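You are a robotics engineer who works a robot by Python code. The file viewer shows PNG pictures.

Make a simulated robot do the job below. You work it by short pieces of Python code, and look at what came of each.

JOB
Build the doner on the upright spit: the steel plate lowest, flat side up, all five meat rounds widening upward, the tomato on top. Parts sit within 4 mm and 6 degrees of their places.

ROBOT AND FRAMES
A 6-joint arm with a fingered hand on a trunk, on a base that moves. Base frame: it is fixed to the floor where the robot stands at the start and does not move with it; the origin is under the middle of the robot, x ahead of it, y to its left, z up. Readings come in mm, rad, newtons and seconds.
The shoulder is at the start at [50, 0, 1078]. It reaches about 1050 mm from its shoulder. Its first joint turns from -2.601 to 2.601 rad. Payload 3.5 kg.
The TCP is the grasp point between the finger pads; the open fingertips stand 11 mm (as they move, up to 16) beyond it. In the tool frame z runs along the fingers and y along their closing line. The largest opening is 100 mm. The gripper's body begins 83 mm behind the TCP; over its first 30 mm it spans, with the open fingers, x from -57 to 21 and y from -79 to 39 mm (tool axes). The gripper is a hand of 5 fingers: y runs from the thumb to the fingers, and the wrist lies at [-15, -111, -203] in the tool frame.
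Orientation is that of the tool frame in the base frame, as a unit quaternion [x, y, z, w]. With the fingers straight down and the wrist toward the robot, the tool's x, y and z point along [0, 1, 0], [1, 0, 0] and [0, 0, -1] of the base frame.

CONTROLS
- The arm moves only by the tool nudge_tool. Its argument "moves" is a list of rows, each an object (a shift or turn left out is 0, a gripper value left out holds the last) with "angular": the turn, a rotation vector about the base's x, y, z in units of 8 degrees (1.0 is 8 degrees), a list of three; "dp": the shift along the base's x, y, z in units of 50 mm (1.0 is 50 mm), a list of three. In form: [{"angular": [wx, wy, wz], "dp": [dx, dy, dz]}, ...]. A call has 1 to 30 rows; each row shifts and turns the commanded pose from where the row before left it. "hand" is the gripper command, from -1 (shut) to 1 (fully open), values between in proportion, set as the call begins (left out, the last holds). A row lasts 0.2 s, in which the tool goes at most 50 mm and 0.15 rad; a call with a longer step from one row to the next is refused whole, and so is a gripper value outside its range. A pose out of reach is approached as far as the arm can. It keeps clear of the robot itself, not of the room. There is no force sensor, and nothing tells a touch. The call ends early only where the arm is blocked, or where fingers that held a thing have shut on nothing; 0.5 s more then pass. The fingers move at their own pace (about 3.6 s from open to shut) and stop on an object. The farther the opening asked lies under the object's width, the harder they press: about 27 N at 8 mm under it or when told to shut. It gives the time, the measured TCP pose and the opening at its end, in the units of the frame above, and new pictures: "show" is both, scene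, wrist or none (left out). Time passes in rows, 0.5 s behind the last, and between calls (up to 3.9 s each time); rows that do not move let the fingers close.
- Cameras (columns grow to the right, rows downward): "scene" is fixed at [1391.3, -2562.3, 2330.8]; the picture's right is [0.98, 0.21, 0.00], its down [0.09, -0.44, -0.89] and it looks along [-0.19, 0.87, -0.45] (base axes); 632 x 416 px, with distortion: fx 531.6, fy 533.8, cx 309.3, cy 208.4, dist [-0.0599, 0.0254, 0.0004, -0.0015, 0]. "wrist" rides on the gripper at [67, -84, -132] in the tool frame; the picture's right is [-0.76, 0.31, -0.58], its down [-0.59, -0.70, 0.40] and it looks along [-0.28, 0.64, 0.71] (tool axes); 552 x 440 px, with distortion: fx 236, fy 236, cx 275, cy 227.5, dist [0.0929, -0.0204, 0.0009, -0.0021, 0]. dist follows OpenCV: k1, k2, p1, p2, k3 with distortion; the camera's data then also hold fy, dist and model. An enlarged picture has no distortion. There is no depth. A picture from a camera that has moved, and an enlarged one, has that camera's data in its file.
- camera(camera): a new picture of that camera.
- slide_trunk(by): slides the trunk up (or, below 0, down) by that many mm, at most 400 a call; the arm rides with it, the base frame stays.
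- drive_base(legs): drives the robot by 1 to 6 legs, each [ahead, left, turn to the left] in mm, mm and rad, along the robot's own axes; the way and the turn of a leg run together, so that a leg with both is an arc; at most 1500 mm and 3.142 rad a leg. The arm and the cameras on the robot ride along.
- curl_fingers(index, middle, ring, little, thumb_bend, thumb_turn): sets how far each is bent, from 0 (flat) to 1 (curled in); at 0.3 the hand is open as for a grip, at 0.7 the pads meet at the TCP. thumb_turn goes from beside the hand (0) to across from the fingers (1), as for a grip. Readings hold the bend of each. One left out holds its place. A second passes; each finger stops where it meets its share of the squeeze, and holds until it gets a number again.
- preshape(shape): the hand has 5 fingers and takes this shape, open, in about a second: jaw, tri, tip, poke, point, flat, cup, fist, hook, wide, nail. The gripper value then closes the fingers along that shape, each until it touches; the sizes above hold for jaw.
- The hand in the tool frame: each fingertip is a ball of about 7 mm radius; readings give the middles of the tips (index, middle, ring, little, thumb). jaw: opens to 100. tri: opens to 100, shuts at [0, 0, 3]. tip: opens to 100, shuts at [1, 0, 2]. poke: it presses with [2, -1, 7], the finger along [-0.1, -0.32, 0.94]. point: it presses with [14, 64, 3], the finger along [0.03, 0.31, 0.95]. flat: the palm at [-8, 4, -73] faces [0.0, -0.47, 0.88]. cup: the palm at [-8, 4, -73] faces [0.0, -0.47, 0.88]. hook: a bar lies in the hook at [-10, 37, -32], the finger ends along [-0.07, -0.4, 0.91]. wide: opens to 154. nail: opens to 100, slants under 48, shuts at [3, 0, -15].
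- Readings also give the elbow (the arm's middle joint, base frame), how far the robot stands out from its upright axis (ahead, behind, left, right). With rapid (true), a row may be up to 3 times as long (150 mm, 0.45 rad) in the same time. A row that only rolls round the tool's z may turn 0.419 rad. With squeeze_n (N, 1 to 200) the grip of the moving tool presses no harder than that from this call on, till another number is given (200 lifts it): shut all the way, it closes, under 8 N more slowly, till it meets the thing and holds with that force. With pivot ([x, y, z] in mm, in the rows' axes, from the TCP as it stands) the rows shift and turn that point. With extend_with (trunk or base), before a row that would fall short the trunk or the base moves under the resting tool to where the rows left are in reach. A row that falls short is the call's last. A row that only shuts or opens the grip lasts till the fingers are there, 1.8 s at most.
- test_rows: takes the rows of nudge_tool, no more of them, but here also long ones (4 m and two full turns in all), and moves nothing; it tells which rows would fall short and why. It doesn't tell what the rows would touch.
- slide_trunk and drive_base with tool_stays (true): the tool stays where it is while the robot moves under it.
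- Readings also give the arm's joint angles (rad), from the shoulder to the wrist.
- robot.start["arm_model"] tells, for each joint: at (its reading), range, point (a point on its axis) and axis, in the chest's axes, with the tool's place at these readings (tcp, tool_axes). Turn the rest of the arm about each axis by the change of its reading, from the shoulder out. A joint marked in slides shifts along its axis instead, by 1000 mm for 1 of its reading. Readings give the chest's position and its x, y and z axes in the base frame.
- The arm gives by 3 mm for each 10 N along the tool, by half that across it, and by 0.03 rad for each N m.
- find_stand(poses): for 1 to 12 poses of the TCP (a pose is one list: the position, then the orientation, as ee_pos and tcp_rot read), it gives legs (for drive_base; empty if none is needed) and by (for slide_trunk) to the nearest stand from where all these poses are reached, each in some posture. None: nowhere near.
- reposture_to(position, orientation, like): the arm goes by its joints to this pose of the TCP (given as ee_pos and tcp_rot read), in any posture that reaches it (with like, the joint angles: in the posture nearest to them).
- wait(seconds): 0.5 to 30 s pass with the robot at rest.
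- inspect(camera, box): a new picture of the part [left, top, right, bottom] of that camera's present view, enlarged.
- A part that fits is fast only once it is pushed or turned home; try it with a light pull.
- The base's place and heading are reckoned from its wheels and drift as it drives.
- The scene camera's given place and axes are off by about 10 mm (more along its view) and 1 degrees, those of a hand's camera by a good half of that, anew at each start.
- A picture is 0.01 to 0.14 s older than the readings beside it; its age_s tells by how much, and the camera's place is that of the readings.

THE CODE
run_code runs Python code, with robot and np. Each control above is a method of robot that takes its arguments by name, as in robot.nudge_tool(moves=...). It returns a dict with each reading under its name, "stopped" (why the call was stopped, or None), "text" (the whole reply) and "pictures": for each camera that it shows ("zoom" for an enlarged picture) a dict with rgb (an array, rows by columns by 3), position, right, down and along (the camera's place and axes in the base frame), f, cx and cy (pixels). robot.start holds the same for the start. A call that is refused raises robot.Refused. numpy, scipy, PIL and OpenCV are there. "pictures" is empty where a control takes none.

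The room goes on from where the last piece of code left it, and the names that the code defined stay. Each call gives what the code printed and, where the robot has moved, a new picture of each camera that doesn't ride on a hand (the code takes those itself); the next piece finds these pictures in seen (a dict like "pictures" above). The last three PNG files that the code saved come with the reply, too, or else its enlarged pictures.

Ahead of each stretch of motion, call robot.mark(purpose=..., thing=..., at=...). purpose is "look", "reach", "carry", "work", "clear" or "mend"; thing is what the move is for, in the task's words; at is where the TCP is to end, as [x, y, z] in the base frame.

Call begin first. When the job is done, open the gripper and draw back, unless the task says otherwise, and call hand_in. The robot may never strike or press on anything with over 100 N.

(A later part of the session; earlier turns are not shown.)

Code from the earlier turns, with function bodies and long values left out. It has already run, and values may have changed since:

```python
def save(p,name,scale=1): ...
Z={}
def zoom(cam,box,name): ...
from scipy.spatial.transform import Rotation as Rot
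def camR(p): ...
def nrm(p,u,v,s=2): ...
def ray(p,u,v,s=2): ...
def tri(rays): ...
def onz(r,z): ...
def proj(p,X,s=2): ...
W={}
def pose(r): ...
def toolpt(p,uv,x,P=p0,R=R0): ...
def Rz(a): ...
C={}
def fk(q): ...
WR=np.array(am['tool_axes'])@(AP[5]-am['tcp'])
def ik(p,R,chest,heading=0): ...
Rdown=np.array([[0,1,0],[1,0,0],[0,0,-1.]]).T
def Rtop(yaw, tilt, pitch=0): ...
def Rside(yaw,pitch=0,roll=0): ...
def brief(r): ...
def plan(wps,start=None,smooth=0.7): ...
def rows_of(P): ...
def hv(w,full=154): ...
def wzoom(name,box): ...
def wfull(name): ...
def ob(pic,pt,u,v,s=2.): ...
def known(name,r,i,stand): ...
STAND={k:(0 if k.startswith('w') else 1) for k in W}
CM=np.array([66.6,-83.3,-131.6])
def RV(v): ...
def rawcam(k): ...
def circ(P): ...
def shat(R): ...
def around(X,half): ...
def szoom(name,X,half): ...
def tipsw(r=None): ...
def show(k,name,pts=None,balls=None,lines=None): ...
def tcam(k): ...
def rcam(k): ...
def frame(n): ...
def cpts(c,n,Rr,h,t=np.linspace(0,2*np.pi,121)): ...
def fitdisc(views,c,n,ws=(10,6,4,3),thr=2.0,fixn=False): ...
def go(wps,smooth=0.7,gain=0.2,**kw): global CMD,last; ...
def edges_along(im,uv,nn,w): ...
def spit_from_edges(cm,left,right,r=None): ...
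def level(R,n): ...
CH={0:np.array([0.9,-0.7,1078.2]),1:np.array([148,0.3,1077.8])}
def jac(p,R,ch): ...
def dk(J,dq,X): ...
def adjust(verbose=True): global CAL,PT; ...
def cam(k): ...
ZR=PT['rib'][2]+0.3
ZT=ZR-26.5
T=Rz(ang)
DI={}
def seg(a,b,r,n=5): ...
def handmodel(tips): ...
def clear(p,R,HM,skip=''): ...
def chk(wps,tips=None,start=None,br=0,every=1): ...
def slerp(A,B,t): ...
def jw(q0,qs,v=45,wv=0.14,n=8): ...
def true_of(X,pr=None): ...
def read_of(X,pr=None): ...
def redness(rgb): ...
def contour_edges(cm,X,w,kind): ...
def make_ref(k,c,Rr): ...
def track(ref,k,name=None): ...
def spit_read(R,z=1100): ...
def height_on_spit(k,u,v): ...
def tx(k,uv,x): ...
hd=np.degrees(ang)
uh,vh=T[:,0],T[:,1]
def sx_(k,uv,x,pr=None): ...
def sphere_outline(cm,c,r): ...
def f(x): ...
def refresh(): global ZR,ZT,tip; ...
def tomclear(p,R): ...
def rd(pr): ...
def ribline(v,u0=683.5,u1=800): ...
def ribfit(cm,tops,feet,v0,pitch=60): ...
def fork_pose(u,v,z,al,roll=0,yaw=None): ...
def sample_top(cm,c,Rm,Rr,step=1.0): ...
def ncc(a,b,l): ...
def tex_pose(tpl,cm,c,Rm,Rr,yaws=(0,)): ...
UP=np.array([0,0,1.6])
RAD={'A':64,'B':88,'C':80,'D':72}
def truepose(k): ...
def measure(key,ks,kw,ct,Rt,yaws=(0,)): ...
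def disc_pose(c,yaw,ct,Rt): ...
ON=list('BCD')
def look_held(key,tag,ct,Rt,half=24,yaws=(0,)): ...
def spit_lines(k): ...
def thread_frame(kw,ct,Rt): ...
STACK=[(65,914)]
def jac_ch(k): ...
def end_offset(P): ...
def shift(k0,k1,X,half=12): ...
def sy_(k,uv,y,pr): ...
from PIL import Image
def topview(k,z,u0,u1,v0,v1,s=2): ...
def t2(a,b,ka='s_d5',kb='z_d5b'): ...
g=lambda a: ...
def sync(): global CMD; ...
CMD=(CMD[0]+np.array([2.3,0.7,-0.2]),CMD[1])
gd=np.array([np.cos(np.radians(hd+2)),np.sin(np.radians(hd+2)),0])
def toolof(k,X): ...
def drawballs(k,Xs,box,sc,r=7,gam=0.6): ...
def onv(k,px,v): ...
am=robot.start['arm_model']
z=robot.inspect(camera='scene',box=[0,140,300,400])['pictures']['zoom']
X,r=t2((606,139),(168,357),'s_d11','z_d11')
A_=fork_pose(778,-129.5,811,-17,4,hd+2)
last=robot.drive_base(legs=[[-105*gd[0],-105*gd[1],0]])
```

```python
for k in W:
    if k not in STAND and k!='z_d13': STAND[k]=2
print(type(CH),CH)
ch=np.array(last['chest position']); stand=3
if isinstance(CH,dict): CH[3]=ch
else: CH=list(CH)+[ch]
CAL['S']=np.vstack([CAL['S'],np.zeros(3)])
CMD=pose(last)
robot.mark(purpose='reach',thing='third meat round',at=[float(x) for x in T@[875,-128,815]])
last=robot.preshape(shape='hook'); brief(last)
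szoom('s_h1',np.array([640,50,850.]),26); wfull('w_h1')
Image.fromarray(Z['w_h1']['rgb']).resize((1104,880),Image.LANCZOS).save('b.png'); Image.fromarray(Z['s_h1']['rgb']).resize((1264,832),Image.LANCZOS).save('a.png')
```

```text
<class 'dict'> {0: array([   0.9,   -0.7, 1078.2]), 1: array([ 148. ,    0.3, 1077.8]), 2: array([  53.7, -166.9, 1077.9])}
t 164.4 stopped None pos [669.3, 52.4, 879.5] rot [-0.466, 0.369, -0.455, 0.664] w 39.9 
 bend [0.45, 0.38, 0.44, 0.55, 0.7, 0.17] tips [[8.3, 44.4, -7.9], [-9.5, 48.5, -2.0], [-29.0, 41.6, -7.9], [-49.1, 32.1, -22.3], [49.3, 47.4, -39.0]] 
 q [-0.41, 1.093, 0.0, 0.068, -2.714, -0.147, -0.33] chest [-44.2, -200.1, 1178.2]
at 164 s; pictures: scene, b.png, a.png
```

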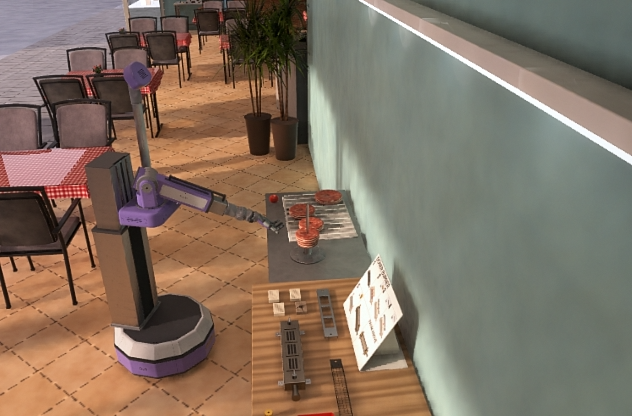

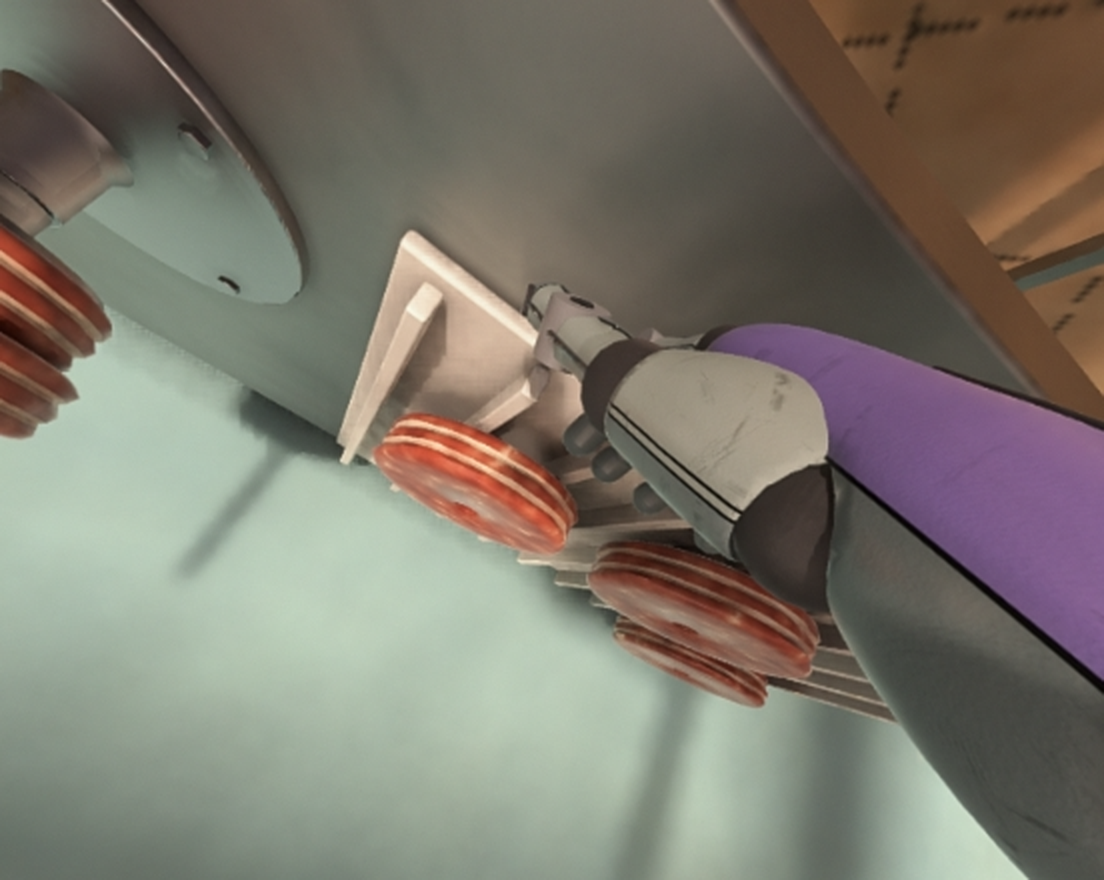

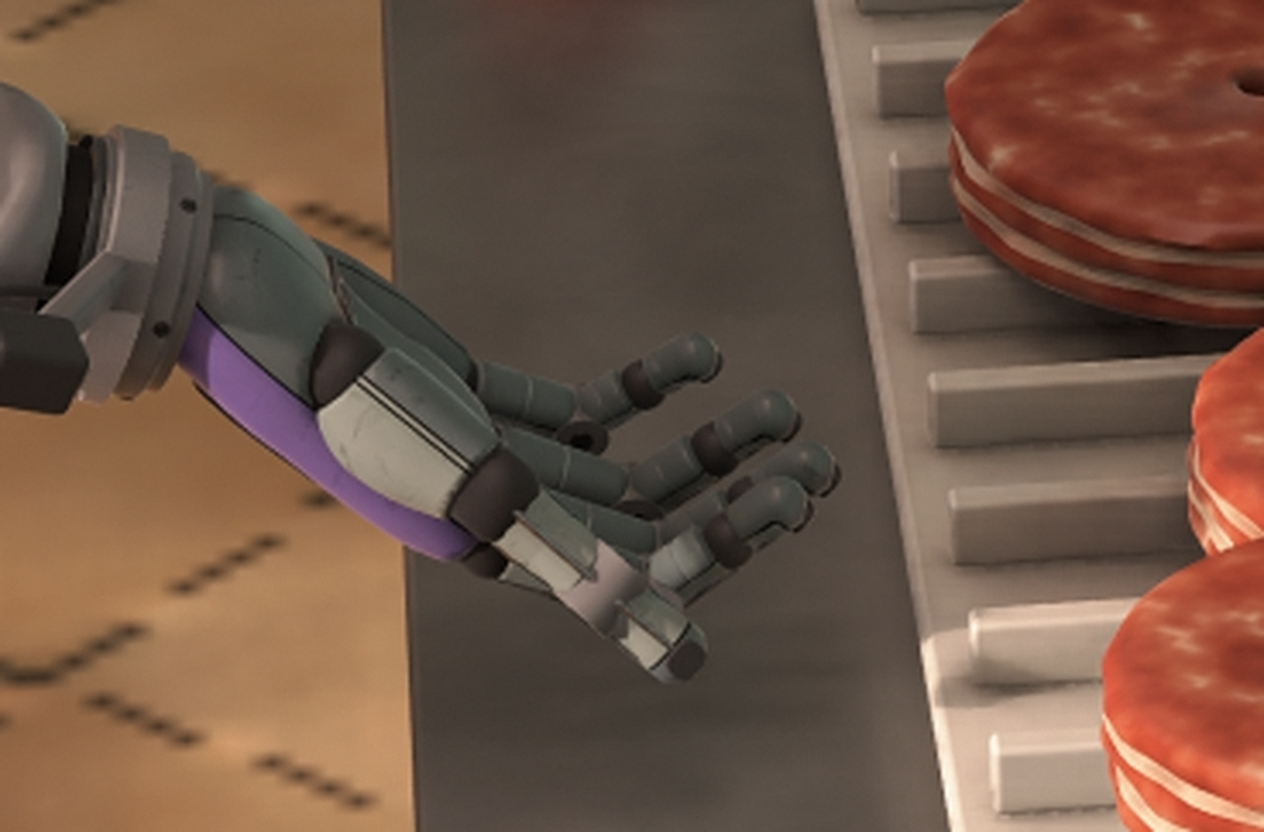

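```python
for px,ref in[((199,150),(705.2,-166.0)),((43,32),(707.3,-225.8))]:
    print(onz(ray(cam('z_d13'),*px,1),790.8)@T,ref)
X,r=t2((200,231),(326,164),'s_d13','z_d13'); print(X@T,r[1],toolof('z_d13',X))
szoom('s_h2',T@[800,0,820],30); szoom('s_h3',T@[860,230,820],36)
Image.fromarray(Z['s_h2']['rgb']).resize((1264,832),Image.LANCZOS).save('a.png');Image.fromarray(Z['s_h3']['rgb']).resize((1264,832),Image.LANCZOS).save('b.png')
print(ZR,ZT,DI,RAD,STACK,ON,{k:C[k]@T for k in C})
print(UP)
```

```text
[ 708.33 -164.16  790.8 ] (705.2, -166.0)
[ 709.21 -224.46  790.8 ] (707.3, -225.8)
[ 632.31 -155.45  820.15] [0.93, 0.93] [ 16.87  50.47 -39.  ]
809.4624596073115 782.9624596073115 {'A': np.float64(129.58938572612692), 'B': np.float64(176.9793123676974), 'C': np.float64(161.00031842149647), 'D': np.float64(145.0706289540487), 'E': np.float64(112.8393169140361)} {'A': 64, 'B': 88, 'C': 80, 'D': 72} [(65, 914)] ['B', 'C', 'D'] {'A': array([777.56, 233.5 , 837.99]), 'B': array([967.06, 227.39, 838.66]), 'C': array([777.87,  46.53, 838.96]), 'D': array([ 777.35, -133.42,  838.96]), 'E': array([ 990.34, -130.3 ,  837.18])}
[0.  0.  1.6]
at 164 s; pictures: a.png, b.png
```

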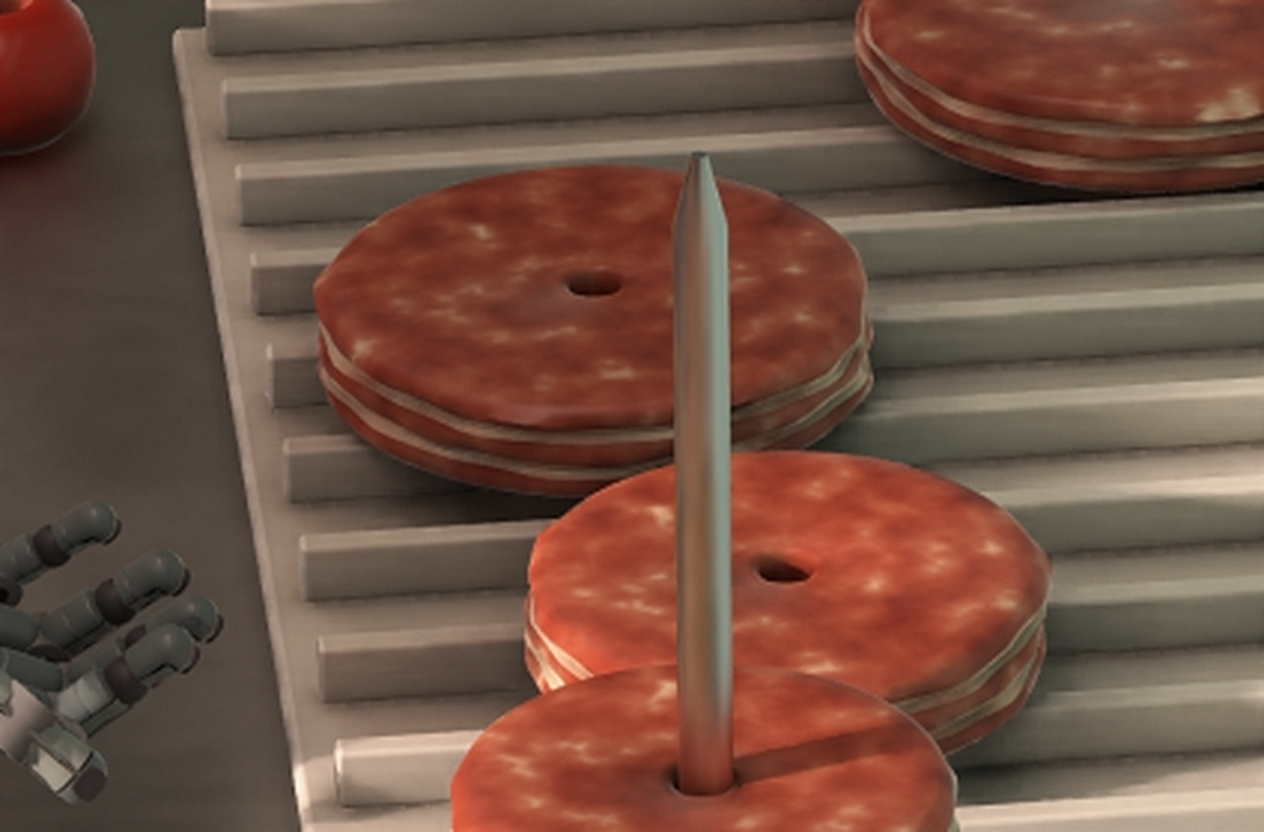

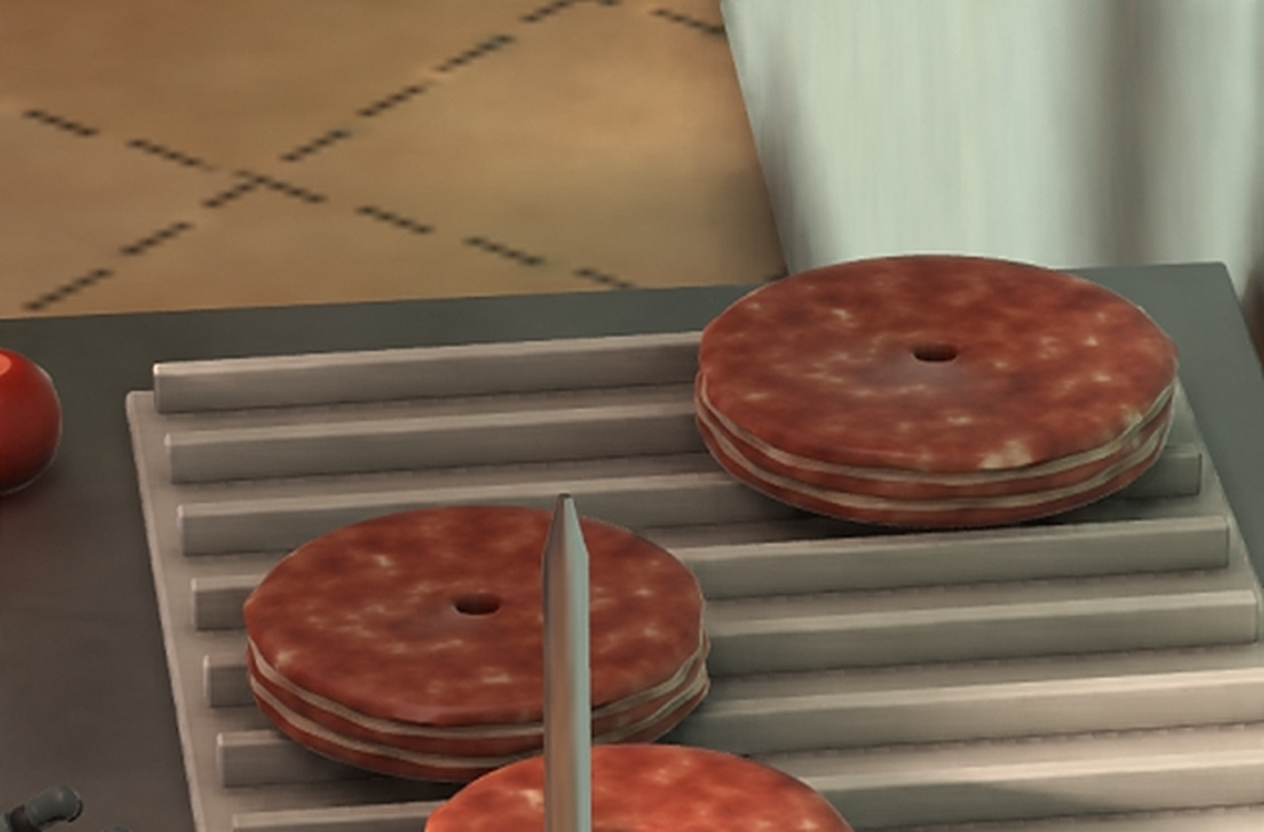

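```python
CAL['S'][3]=np.r_[(T@[-2.3,-1.3,0])[:2],0]
C['D']=onz(ray(cam('s_h2'),783,568),838.7); C['C']=onz(ray(cam('s_h2'),594,282),838.9); C['B']=onz(ray(cam('s_h3'),936,352),838.7)
print({k:C[k]@T for k in 'DCB'})
F=np.array([onz(ray(cam('s_h2'),*px),790.8)@T for px in[(341,806),(323,702),(306,601),(290,503),(274,407),(257,314),(242,225),(227,139),(212,54)]]); print(F)
HT=np.array(last['fingertips'])
def Rhook(yaw,tau=20): return Rz(np.radians(yaw))@Rot.from_euler('y',-tau,degrees=True).as_matrix()@Rdown
def toread(X): return np.array(X,float)+2.4*uh+0.8*vh-np.r_[CAL['S'][stand][:2],0]
def hook_pose(c,Rr,yaw,gap=0,z=821,tau=20,dy=5):
    """c: round centre (true); yaw: direction from the round's centre to the hook"""
    R=Rhook(yaw+dy,tau); a=Rz(np.radians(yaw)); L=(HT[:4]@R.T)@a; lat=L[:3,1].mean()+2
    s=(L[:,0]-np.sqrt((Rr+7)**2-(L[:,1]-lat)**2)); 
    p=toread(c)-a@[s.min()-gap,lat,0]; p[2]=z-L[1,2]; return p,R,s
print(Rhook(0), hook_pose(C['D'],72,hd+2)[2])
Dt=T@[728,-132,838.7]; Ct=T@[722,47,838.7]
hp=lambda *a,**k:hook_pose(*a,**k)[:2]
H0=hp(C['D'],72,hd+2,12,866); H1=hp(C['D'],72,hd+2,12); H2=hp(Dt,72,hd+2)
q0=np.array(last['joint angles']); q1=ik(*H0,ch)[0]; print(q0,q1)
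qm=q0+(q1-q0)*0.35; qm[1]=1.27; qm[5]=-0.3
qn=q0+(q1-q0)*0.75; qn[1]=1.34; qn[5]=-0.35
wps=jw(ik(*CMD,ch)[0],[qm,qn,q1],v=40,wv=0.14,n=6)+[(*H1,12),(*H2,14)]
STACK=[(65,918)]
P=chk(wps,every=2)
```

```text
{'D': array([ 831.82, -128.69,  838.7 ]), 'C': array([792.11,  50.14, 838.9 ]), 'B': array([975.85, 234.95, 838.7 ])}
[[ 705.6  -166.18  790.8 ]
 [ 703.65 -106.99  790.8 ]
 [ 701.84  -47.56  790.8 ]
 [ 700.16   12.01  790.8 ]
 [ 698.36   72.31  790.8 ]
 [ 696.12  132.69  790.8 ]
 [ 694.28  192.29  790.8 ]
 [ 692.3   251.7   790.8 ]
 [ 690.23  312.25  790.8 ]]
[[ 0.    0.94  0.34]
 [ 1.    0.    0.  ]
 [ 0.    0.34 -0.94]] [-39.17 -33.45 -37.33 -39.92]
[-0.41  1.09  0.    0.07 -2.71 -0.15 -0.33] [-0.34  1.34  0.    0.31  0.18 -0.36 -0.21]
[669.  52. 879.] [450.  -8. 927.] [-0.41  1.09  0.    0.07 -2.72 -0.15 -0.33] {'table': 16}
[680.  49. 886.] [459.  -5. 930.] [-0.41  1.11  0.    0.07 -2.65 -0.16 -0.32] {'table': 24}
[713.  38. 905.] [487.   4. 943.] [-0.4   1.15  0.    0.09 -2.4  -0.19 -0.31] {'table': 43}
[743.  26. 920.] [515.  13. 958.] [-0.39  1.19  0.    0.11 -2.15 -0.23 -0.31] {'D': 43}
[770.  15. 931.] [542.  21. 975.] [-0.39  1.23  0.    0.14 -1.91 -0.27 -0.3 ] {'D': 40}
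[793.   8. 933.] [570.  28. 991.] [-0.38  1.27  0.    0.16 -1.65 -0.3  -0.29] {'D': 29}
[810.   9. 915.] [593.  34. 996.] [-0.38  1.29  0.    0.18 -1.39 -0.31 -0.28] {'D': 12}
[824.  18. 897.] [ 618.   39. 1000.] [-0.37  1.31  0.    0.2  -1.13 -0.33 -0.27] {'D': 10}
[837.  33. 882.] [ 642.   43. 1005.] [-0.36  1.32  0.    0.22 -0.87 -0.34 -0.26] {'D': 13}
[850.  54. 871.] [ 665.   47. 1011.] [-0.36  1.34  0.    0.24 -0.61 -0.35 -0.24] {'D': 22}
[861.  80. 858.] [ 688.   50. 1009.] [-0.35  1.34  0.    0.27 -0.35 -0.35 -0.23] {'D': 24}
[871. 107. 850.] [ 708.   53. 1006.] [-0.35  1.34  0.    0.29 -0.1  -0.35 -0.22] {'D': 21}
[883. 133. 846.] [ 728.   55. 1000.] [-0.34  1.34  0.    0.31  0.13 -0.35 -0.21] {'D': 27}
[885. 139. 828.] [732.  56. 980.] [-0.34  1.32  0.    0.32  0.19 -0.33 -0.22] {'D': 13}
[883. 139. 807.] [730.  55. 959.] [-0.34  1.29  0.    0.32  0.21 -0.31 -0.24] {'table': 35, 'D': -8}
[861. 131. 803.] [708.  48. 955.] [-0.34  1.28  0.    0.3   0.22 -0.29 -0.25] {'table': 31, 'D': -9}
[835. 123. 803.] [682.  39. 955.] [-0.34  1.27  0.    0.27  0.22 -0.28 -0.25] {'table': 31, 'D': -9}
[809. 114. 803.] [656.  30. 955.] [-0.34  1.26  0.    0.25  0.23 -0.27 -0.26] {'table': 31, 'C': 42, 'D': -9}
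[784. 106. 803.] [630.  22. 955.] [-0.34  1.25  0.    0.22  0.24 -0.26 -0.27] {'table': 31, 'C': 37, 'D': -7}
[776. 103. 803.] [622.  19. 955.] [-0.34  1.24  0.    0.21  0.24 -0.26 -0.27] {'table': 31, 'C': 37, 'D': -7}
[776. 103. 803.] [622.  19. 955.] [-0.34  1.24  0.    0.21  0.24 -0.26 -0.27] {'table': 31, 'C': 37, 'D': -7}
every row is in reach
at 164 s; pictures: scene
```

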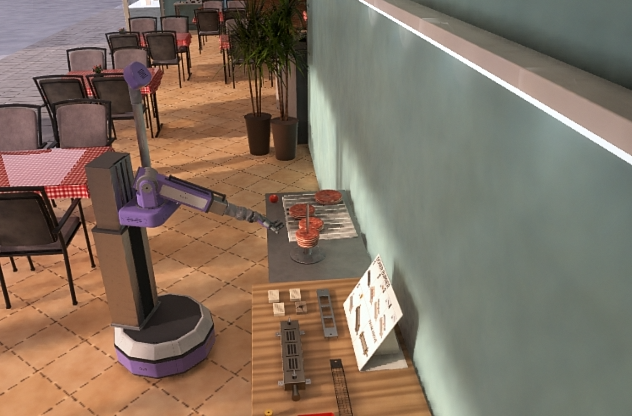

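```python
qm[1]=1.30; qn[1]=1.365
Dt=T@[727,-131.5,838.7]; H2=hp(Dt,72,hd+2)
wps=jw(ik(*CMD,ch)[0],[qm,qn,q1],v=45,wv=0.145,n=6)+[(*H1,14)]
robot.mark(purpose='reach',thing='third meat round',at=[float(x) for x in H1[0]])
last=go(wps)
szoom('s_h4',T@[850,-130,840],26)
if np.linalg.norm(pose(last)[0]-CMD[0])<2.5:
    robot.mark(purpose='work',thing='third meat round',at=[float(x) for x in H2[0]])
    last=go([(*H2,13)])
    szoom('s_h5',T@[750,-130,830],26); wfull('w_h5'); show('w_h5','b.png'); show('s_h5','a.png'); show('s_h4','c.png')
```

```text
28 rows; off [0.89 0.63 0.37] [-0.14  0.01 -0.33]
t 171.1 stopped None pos [886.3, 140.2, 802.9] rot [0.541, 0.823, 0.144, 0.096] w 39.9 
 bend [0.48, 0.41, 0.47, 0.58, 0.72, 0.14] tips [[7.7, 41.1, -10.5], [-9.7, 44.7, -2.9], [-28.8, 39.0, -8.2], [-48.5, 29.2, -23.1], [49.3, 47.4, -39.0]] 
 q [-0.34, 1.292, 0.0, 0.323, 0.188, -0.302, -0.218] chest [-44.4, -200.1, 1178.6]
12 rows; off [-0.04  0.63  0.47] [-0.24  0.07 -0.34]
t 174.2 stopped None pos [774.4, 103.6, 803.0] rot [0.541, 0.823, 0.143, 0.096] w 39.9 
 bend [0.49, 0.41, 0.47, 0.58, 0.72, 0.14] tips [[9.0, 40.1, -9.0], [-9.7, 44.7, -2.9], [-28.8, 39.0, -8.2], [-48.5, 29.2, -23.1], [49.3, 47.4, -39.0]] 
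 q [-0.346, 1.244, 0.0, 0.211, 0.204, -0.258, -0.232] chest [-44.6, -200.1, 1178.5]
at 174 s; pictures: scene, b.png, a.png, c.png
```

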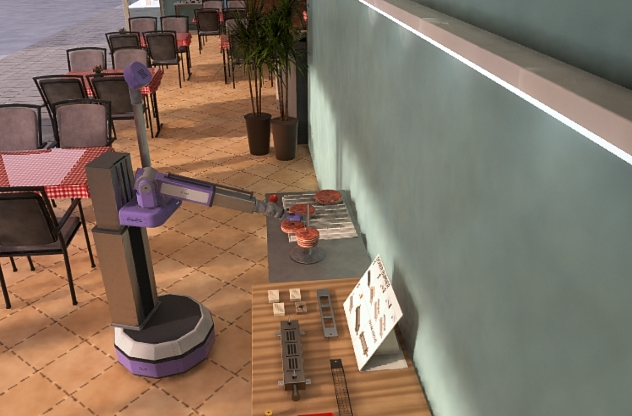

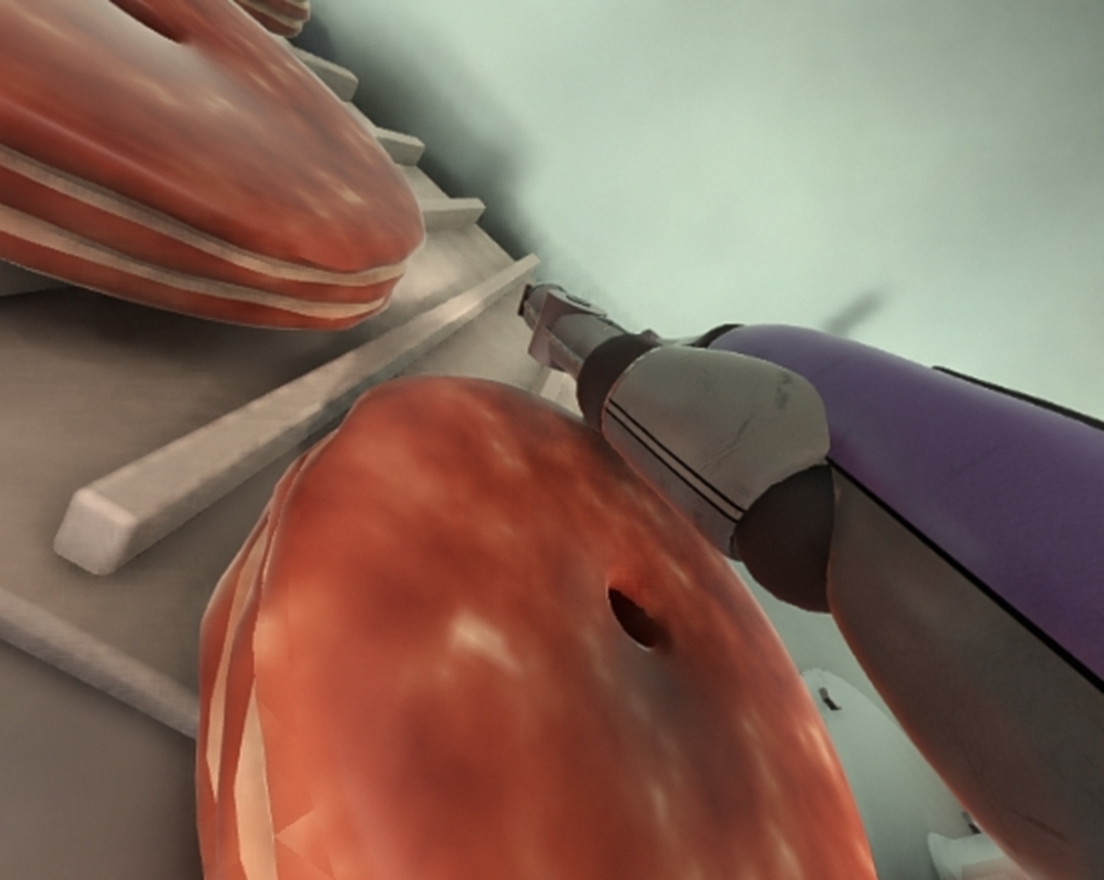

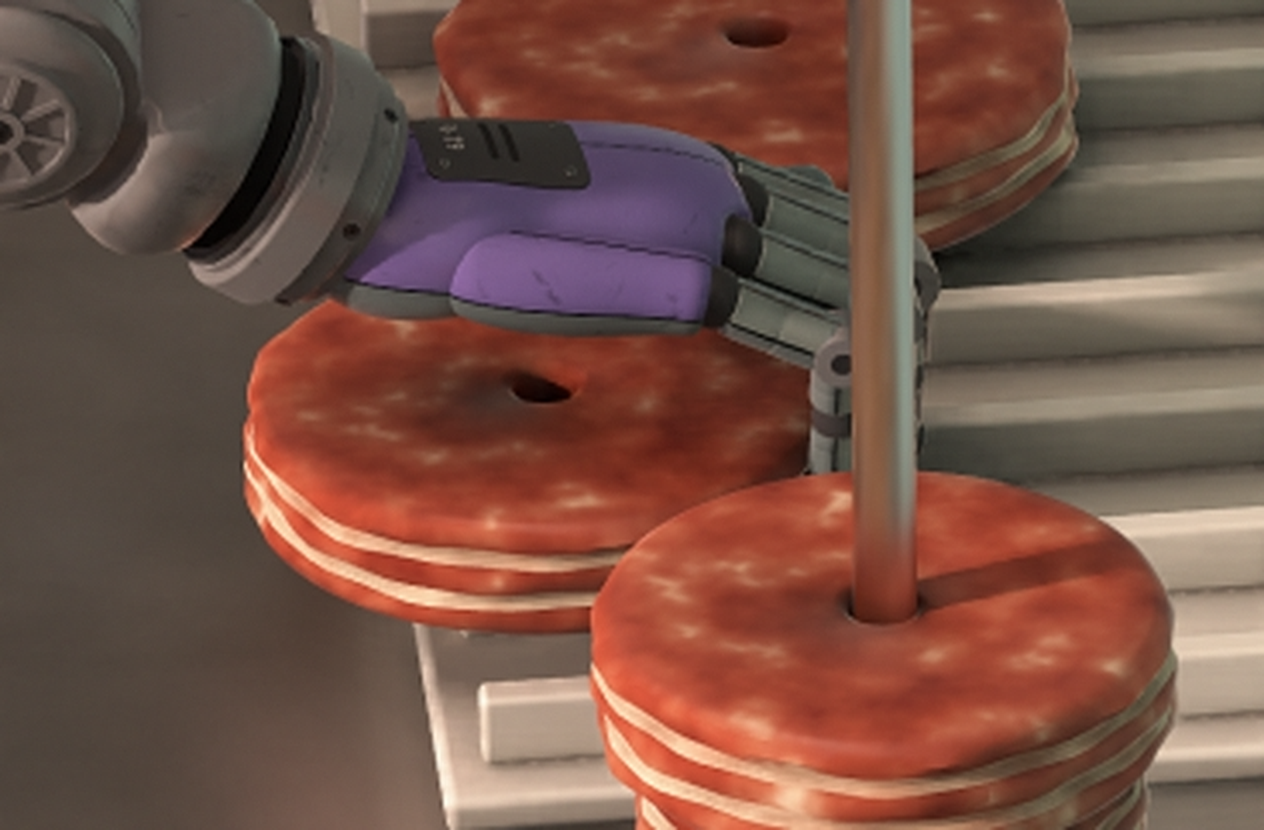

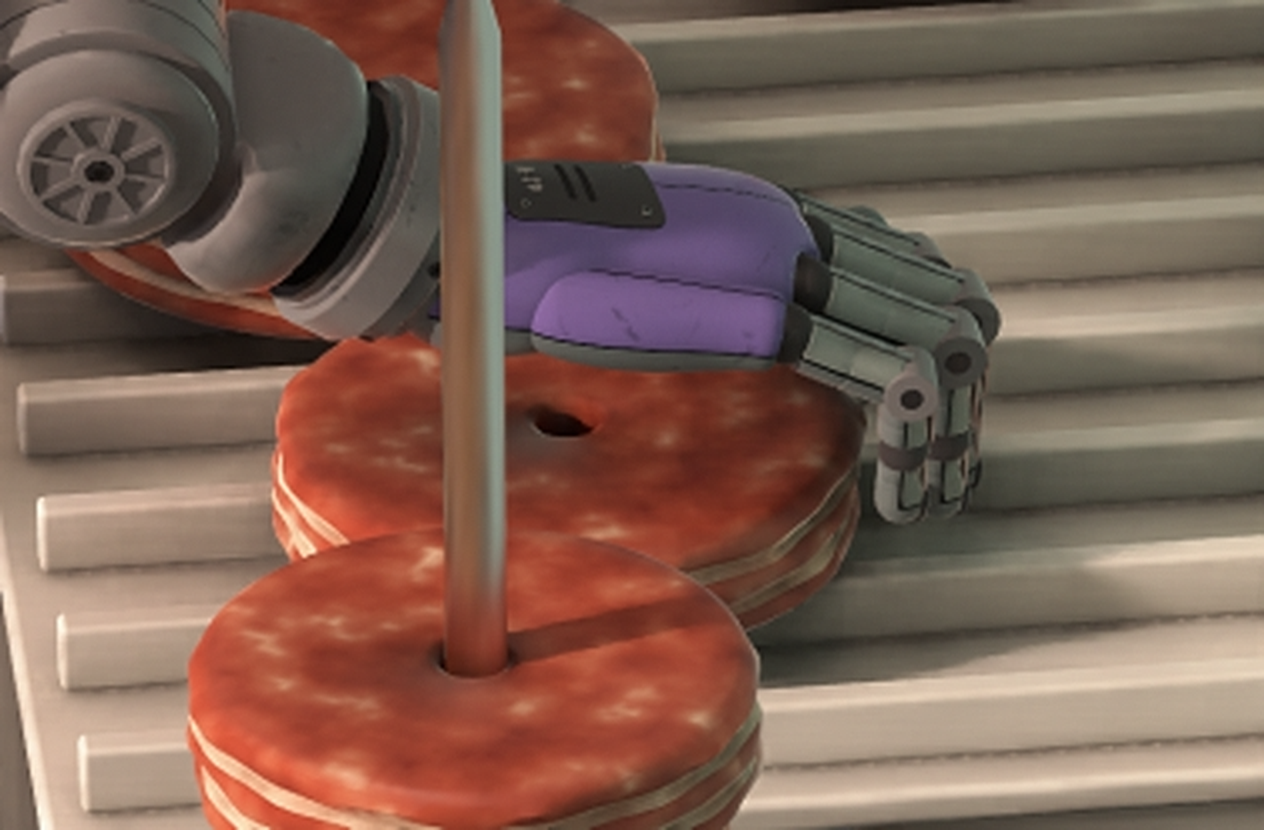

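```python
X,e=tri([ray(cam('s_h5'),541,387),ray(cam('w_h5'),636,614)]); print(X@T,e, onz(ray(cam('s_h5'),541,387),838.7)@T)
C['D']=X
print(onz(ray(cam('s_h5'),487,763),790.8)@T)
HT=np.array([[8.3,41,-9.5],[-9.7,45,-2.8],[-28.8,39,-8.2],[-48.5,29.5,-23],[49.3,47.4,-39]])
_hm=handmodel
def hookmodel(tips):
    S=[]; M=[(6,29,-79),(-11,31,-79),(-28,26,-78),(-46,17,-78)]; K=[(8,60,-46),(-10,62,-44),(-29,55,-45),(-48,43,-52)]
    for m,k,t in zip(M,K,tips[:4]): S+=seg(m,k,9)+seg(k,t,7.3)
    S+=seg((18,-25,-100),(35,8,-70),14,4)+seg((35,8,-70),tips[4],8.5)
    for x in (10,-10,-30,-48): S+=seg((x,22 if x>-40 else 12,-80),(max(min(x,5),-35),-45,-122),11,7)
    m=np.array([0,0.6023,0.7983]); S+=seg(WR+m*70,WR+m*45,40,2)+[np.r_[WR,50]]+[np.r_[CM+[3,-6,-7],22]]
    return np.array(S)
def handmodel(tips): return hookmodel(tips) if tips[4][0]>30 else _hm(tips)
Ct=T@[722,47.5,838.7]
H0=hp(C['C'],80,hd+2,12,845); H1=hp(C['C'],80,hd+2,12,822); H2=hp(Ct,80,hd+2,0,822)
wps=[(CMD[0]+35*uh+12*vh+[0,0,26],None,22),(H0[0]-60*vh,H0[1],32),(*H1,22)]
P=chk(wps+[(*H2,13)],tips=HT)
print(hp(C['D'],72,hd+2)[0],pose(last)[0])
```

```text
[ 725.99 -131.7   837.73] [1.11, 1.11] [ 726.72 -131.79  838.7 ]
[ 707.48 -227.17  790.8 ]
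[774. 103. 803.] [621.  20. 955.] [-0.34  1.24  0.    0.21  0.23 -0.26 -0.26] {'table': 30, 'C': 35, 'D': 0}
[776. 104. 804.] [622.  21. 957.] [-0.34  1.24  0.    0.21  0.23 -0.26 -0.26] {'table': 31, 'C': 35, 'D': 2}
[783. 109. 810.] [629.  26. 963.] [-0.35  1.26  0.    0.22  0.21 -0.27 -0.23] {'table': 37, 'C': 36, 'D': 8}
[795. 119. 820.] [641.  36. 973.] [-0.35  1.28  0.    0.23  0.17 -0.29 -0.19] {'C': 39, 'D': 22}
[805. 137. 827.] [652.  53. 980.] [-0.37  1.29  0.    0.24  0.11 -0.3  -0.13] {'C': 39, 'D': 35}
[811. 164. 828.] [658.  80. 981.] [-0.41  1.3   0.    0.26  0.02 -0.31 -0.02] {'C': 35}
[816. 193. 828.] [663. 110. 980.] [-0.44  1.3   0.    0.27 -0.07 -0.31  0.09] {'C': 31}
[821. 222. 827.] [667. 139. 980.] [-0.47  1.31  0.    0.29 -0.16 -0.32  0.19] {'C': 24}
[822. 248. 824.] [669. 165. 977.] [-0.5   1.31  0.    0.3  -0.23 -0.33  0.27] {'C': 20}
[818. 269. 818.] [665. 185. 971.] [-0.53  1.31  0.    0.31 -0.3  -0.33  0.35] {'C': 16}
[812. 288. 810.] [659. 204. 963.] [-0.55  1.3   0.    0.32 -0.37 -0.33  0.43] {'table': 38, 'C': 15}
[805. 299. 805.] [651. 215. 958.] [-0.57  1.29  0.    0.32 -0.42 -0.33  0.49] {'table': 33, 'C': 11}
[794. 299. 804.] [641. 215. 957.] [-0.58  1.29  0.    0.31 -0.44 -0.33  0.51] {'table': 32, 'C': 1}
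[783. 295. 804.] [629. 212. 957.] [-0.58  1.28  0.    0.3  -0.46 -0.33  0.53] {'table': 32, 'C': -7}
[771. 291. 804.] [618. 208. 957.] [-0.59  1.28  0.    0.29 -0.47 -0.32  0.55] {'table': 32, 'C': -7}
[759. 287. 804.] [606. 204. 957.] [-0.59  1.27  0.    0.28 -0.49 -0.32  0.57] {'table': 32, 'C': -7}
[748. 283. 804.] [594. 200. 957.] [-0.6   1.27  0.    0.27 -0.51 -0.32  0.58] {'table': 32, 'C': -7}
[737. 280. 804.] [584. 196. 957.] [-0.6   1.26  0.    0.26 -0.52 -0.32  0.6 ] {'table': 32, 'C': -7}
[731. 278. 804.] [578. 194. 957.] [-0.6   1.26  0.    0.25 -0.53 -0.32  0.61] {'table': 32, 'C': -7}
[730. 277. 804.] [577. 194. 957.] [-0.6   1.26  0.    0.25 -0.53 -0.32  0.61] {'table': 32, 'C': -7}
every row is in reach
[776.4  103.76 802.98] [774.4 103.6 803. ]
at 174 s; pictures: scene
```

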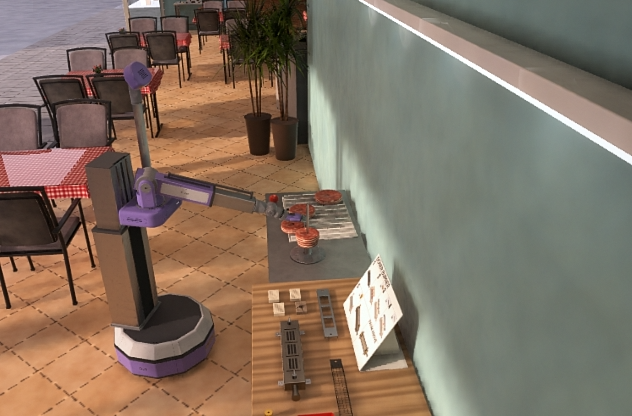

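```python
Ct=T@[719.5,47.5,838.7]; H2=hp(Ct,80,hd+2,0,822)
robot.mark(purpose='reach',thing='fourth meat round',at=[float(x) for x in H1[0]])
last=go(wps)
if np.linalg.norm(pose(last)[0]-CMD[0])<2.5:
    robot.mark(purpose='work',thing='fourth meat round',at=[float(x) for x in H2[0]])
    last=go([(*H2,13)])
szoom('s_h6',T@[740,0,830],28); wfull('w_h6'); show('w_h6','b.png'); show('s_h6','a.png')
```

```text
12 rows; off [-0.04  0.57  1.32] [0.05 0.38 0.05]
t 177.0 stopped None pos [807.7, 304.3, 805.3] rot [0.539, 0.825, 0.144, 0.092] w 39.9 
 bend [0.48, 0.41, 0.47, 0.58, 0.72, 0.14] tips [[8.9, 41.3, -8.7], [-9.7, 44.7, -2.9], [-28.8, 39.0, -8.2], [-48.2, 28.3, -23.0], [49.4, 47.3, -39.4]] 
 q [-0.572, 1.295, 0.0, 0.325, -0.403, -0.333, 0.473] chest [-44.6, -199.6, 1178.6]
10 rows; off [ 1.83 -0.14 -1.08] [0.05 0.38 0.05]
t 179.2 stopped None pos [729.4, 276.4, 802.9] rot [0.539, 0.825, 0.144, 0.092] w 39.9 
 bend [0.49, 0.41, 0.47, 0.58, 0.72, 0.14] tips [[8.7, 39.9, -8.9], [-9.7, 44.7, -2.9], [-28.8, 39.0, -8.2], [-48.2, 28.3, -23.0], [49.4, 47.3, -39.4]] 
 q [-0.602, 1.264, 0.0, 0.246, -0.51, -0.318, 0.595] chest [-44.7, -199.7, 1178.6]
at 179 s; pictures: scene, b.png, a.png
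```

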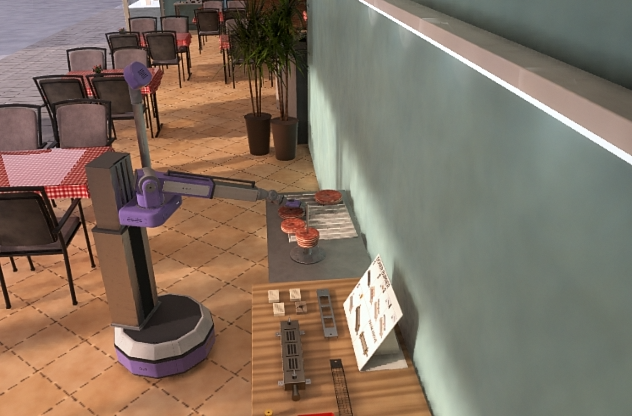

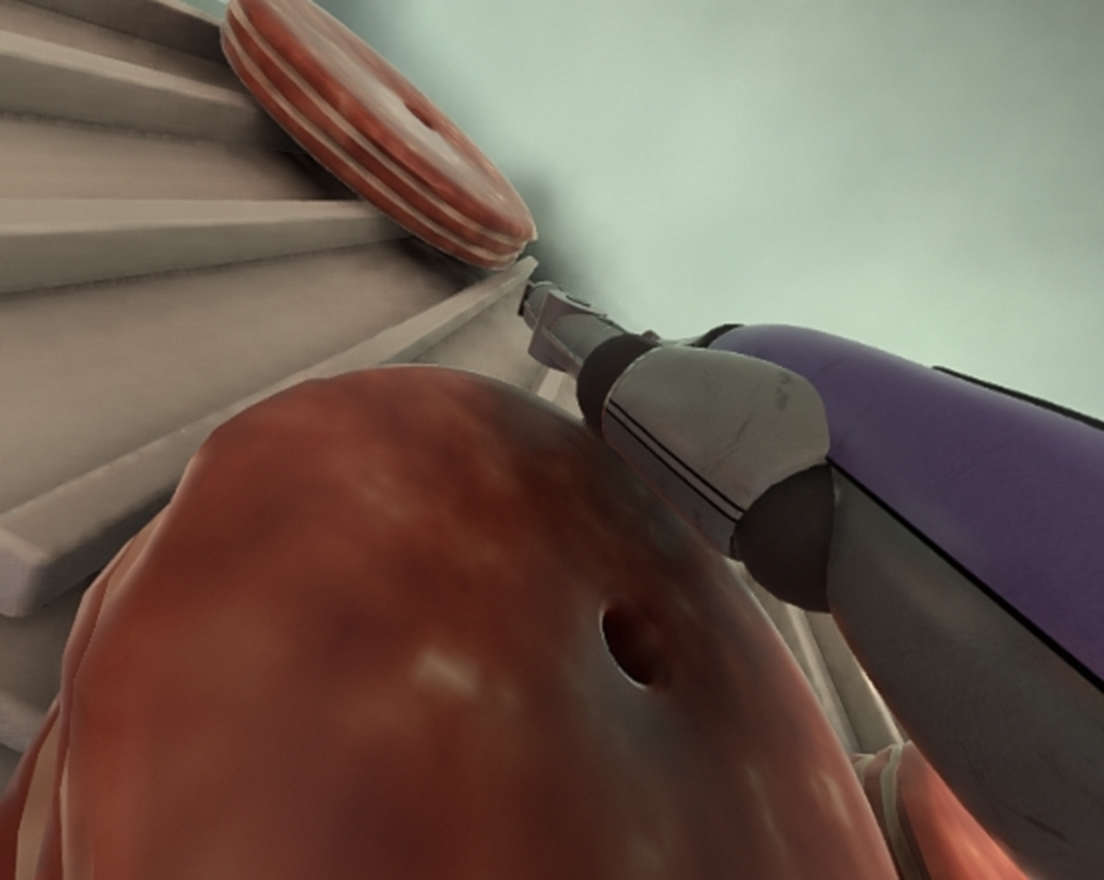

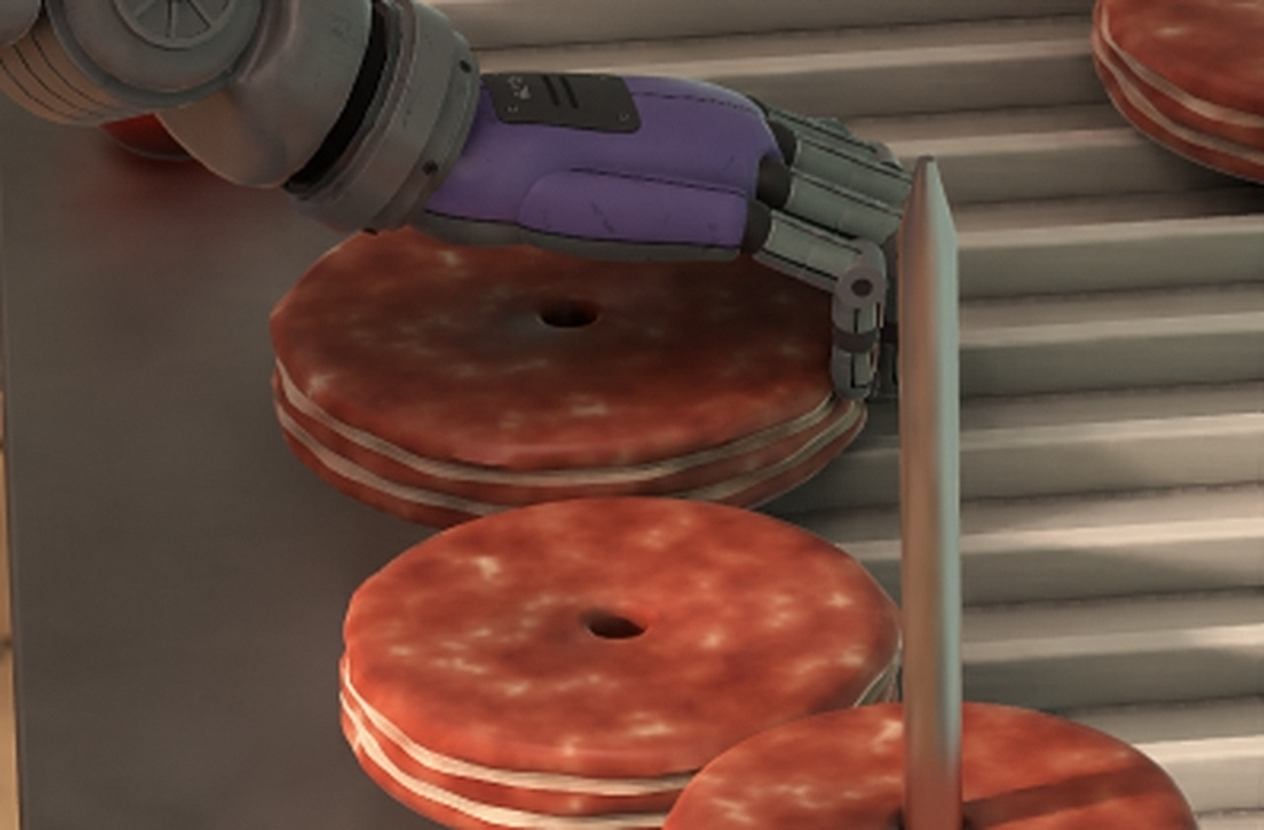

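```python
X,e=tri([ray(cam('s_h6'),567,313),ray(cam('w_h6'),630,645)]); print(X@T,e, onz(ray(cam('s_h6'),567,313),838.9)@T); C['C']=X
print(onz(ray(cam('s_h6'),615,624),838.7)@T); C['D']=onz(ray(cam('s_h6'),615,624),838.7)
JT=lambda w:np.array([[6,w/2+6.5,2],[-11,w/2+7,5.5],[-27.5,w/2+8,1.5],[-43,w/2+6,-14],[0,-w/2-8,4]])
def jaw_pose(c,back,z,yaw,al,w=50,x0=-8):
    """middle fingertip 'back' mm short of the round's centre, at height z"""
    R=Rside(yaw,al); a=Rz(np.radians(yaw))[:,0]; X=toread(c)-back*a; X[2]=z
    return X-R@[x0,JT(w)[1,1],JT(w)[1,2]],R
for yaw in(hd+2,hd-2,hd-6):
    print(yaw,ik(*jaw_pose(C['D'],92,798.3,yaw,0),ch)[0],ik(*jaw_pose(C['D'],42,798.3,yaw,0),ch)[0])
yD=hd-2
G0=jaw_pose(C['D'],94,801,yD,0)
U0=(CMD[0]+5*uh+[0,0,45],CMD[1])
q0=ik(*U0,ch)[0]; q1=ik(G0[0]+[0,0,45]-6*uh,G0[1],ch)[0]
qm=q0+(q1-q0)*0.45; qm[1]=1.33
wa=[(*U0,20)]+jw(q0,[qm],v=45,wv=0.145); P=chk(wa,tips=HT,every=2)
wb=jw(qm,[q1],v=45,wv=0.145)+[(*G0,14)]; P2=chk(wb,tips=JT(70),start=P[-1],every=2); print(clear(*P[-1],handmodel(JT(100))))
```

```text
[722.94  47.2  837.3 ] [1.21, 1.21] [723.75  45.91 838.9 ]
[ 726.61 -131.53  838.7 ]
18.667322347196418 [-0.41  1.12  0.    0.06 -0.35 -0.21 -2.74] [-0.41  1.15  0.    0.11 -0.28 -0.24 -2.82]
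14.667322347196418 [-0.46  1.12  0.    0.06 -0.67 -0.26 -2.36] [-0.44  1.16  0.    0.11 -0.55 -0.28 -2.49]
10.667322347196418 [-0.5   1.13  0.    0.07 -0.85 -0.33 -2.13] [-0.47  1.16  0.    0.11 -0.74 -0.34 -2.26]
[728. 277. 804.] [575. 193. 957.] [-0.6   1.26  0.    0.25 -0.53 -0.32  0.61] {'table': 31, 'C': 0}
[729. 277. 816.] [576. 193. 969.] [-0.6   1.28  0.    0.24 -0.51 -0.33  0.59] {'table': 44, 'C': 4}
[731. 272. 846.] [ 578.  191. 1000.] [-0.6   1.32  0.    0.24 -0.45 -0.37  0.48] {'C': 24}
[727. 246. 854.] [ 569.  175. 1009.] [-0.59  1.32  0.    0.22 -0.45 -0.37  0.21] {'C': 27}
[723. 218. 861.] [ 559.  158. 1014.] [-0.57  1.33  0.    0.2  -0.46 -0.36 -0.07] {'C': 28}
[720. 191. 871.] [ 549.  142. 1020.] [-0.56  1.33  0.    0.18 -0.47 -0.36 -0.34] {'C': 25}
[717. 166. 882.] [ 538.  126. 1025.] [-0.55  1.33  0.    0.16 -0.48 -0.35 -0.62] {'C': 17}
[714. 149. 892.] [ 530.  114. 1029.] [-0.54  1.33  0.    0.15 -0.49 -0.35 -0.82] {'C': 14}
[714. 148. 893.] [ 530.  113. 1029.] [-0.54  1.33  0.    0.15 -0.49 -0.35 -0.84] {'C': 14}
every row is in reach
[714. 148. 893.] [ 530.  113. 1029.] [-0.54  1.33  0.    0.15 -0.49 -0.35 -0.84] {'C': 32, 'D': 43}
[711. 141. 892.] [ 526.  108. 1027.] [-0.53  1.32  0.    0.14 -0.49 -0.35 -0.92] {'C': 29, 'D': 36}
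[702. 120. 889.] [ 512.   92. 1019.] [-0.52  1.3   0.    0.13 -0.49 -0.35 -1.17] {'C': 26, 'D': 18}
[692. 101. 887.] [ 498.   76. 1011.] [-0.51  1.28  0.    0.11 -0.5  -0.34 -1.44] {'C': 27, 'D': 9}
[681.  85. 885.] [ 484.   60. 1005.] [-0.5   1.26  0.    0.09 -0.51 -0.34 -1.7 ] {'C': 36, 'D': 2}
[668.  71. 884.] [468.  44. 999.] [-0.48  1.24  0.    0.07 -0.52 -0.33 -1.97] {'D': -3}
[654.  60. 882.] [453.  29. 994.] [-0.47  1.22  0.    0.06 -0.53 -0.33 -2.23] {'table': 42, 'D': -2}
[641.  52. 876.] [440.  16. 987.] [-0.46  1.2   0.    0.04 -0.54 -0.32 -2.46] {'table': 33, 'D': 12}
[641.  52. 853.] [441.  15. 964.] [-0.46  1.16  0.    0.05 -0.6  -0.29 -2.43] {'table': 10, 'D': 12}
[643.  53. 834.] [443.  16. 945.] [-0.46  1.13  0.    0.06 -0.66 -0.26 -2.37] {'table': -9, 'D': 10}
[643.  53. 833.] [443.  16. 944.] [-0.46  1.12  0.    0.06 -0.67 -0.26 -2.37] {'table': -9, 'D': 10}
{'C': 29}
at 179 s; pictures: scene
```

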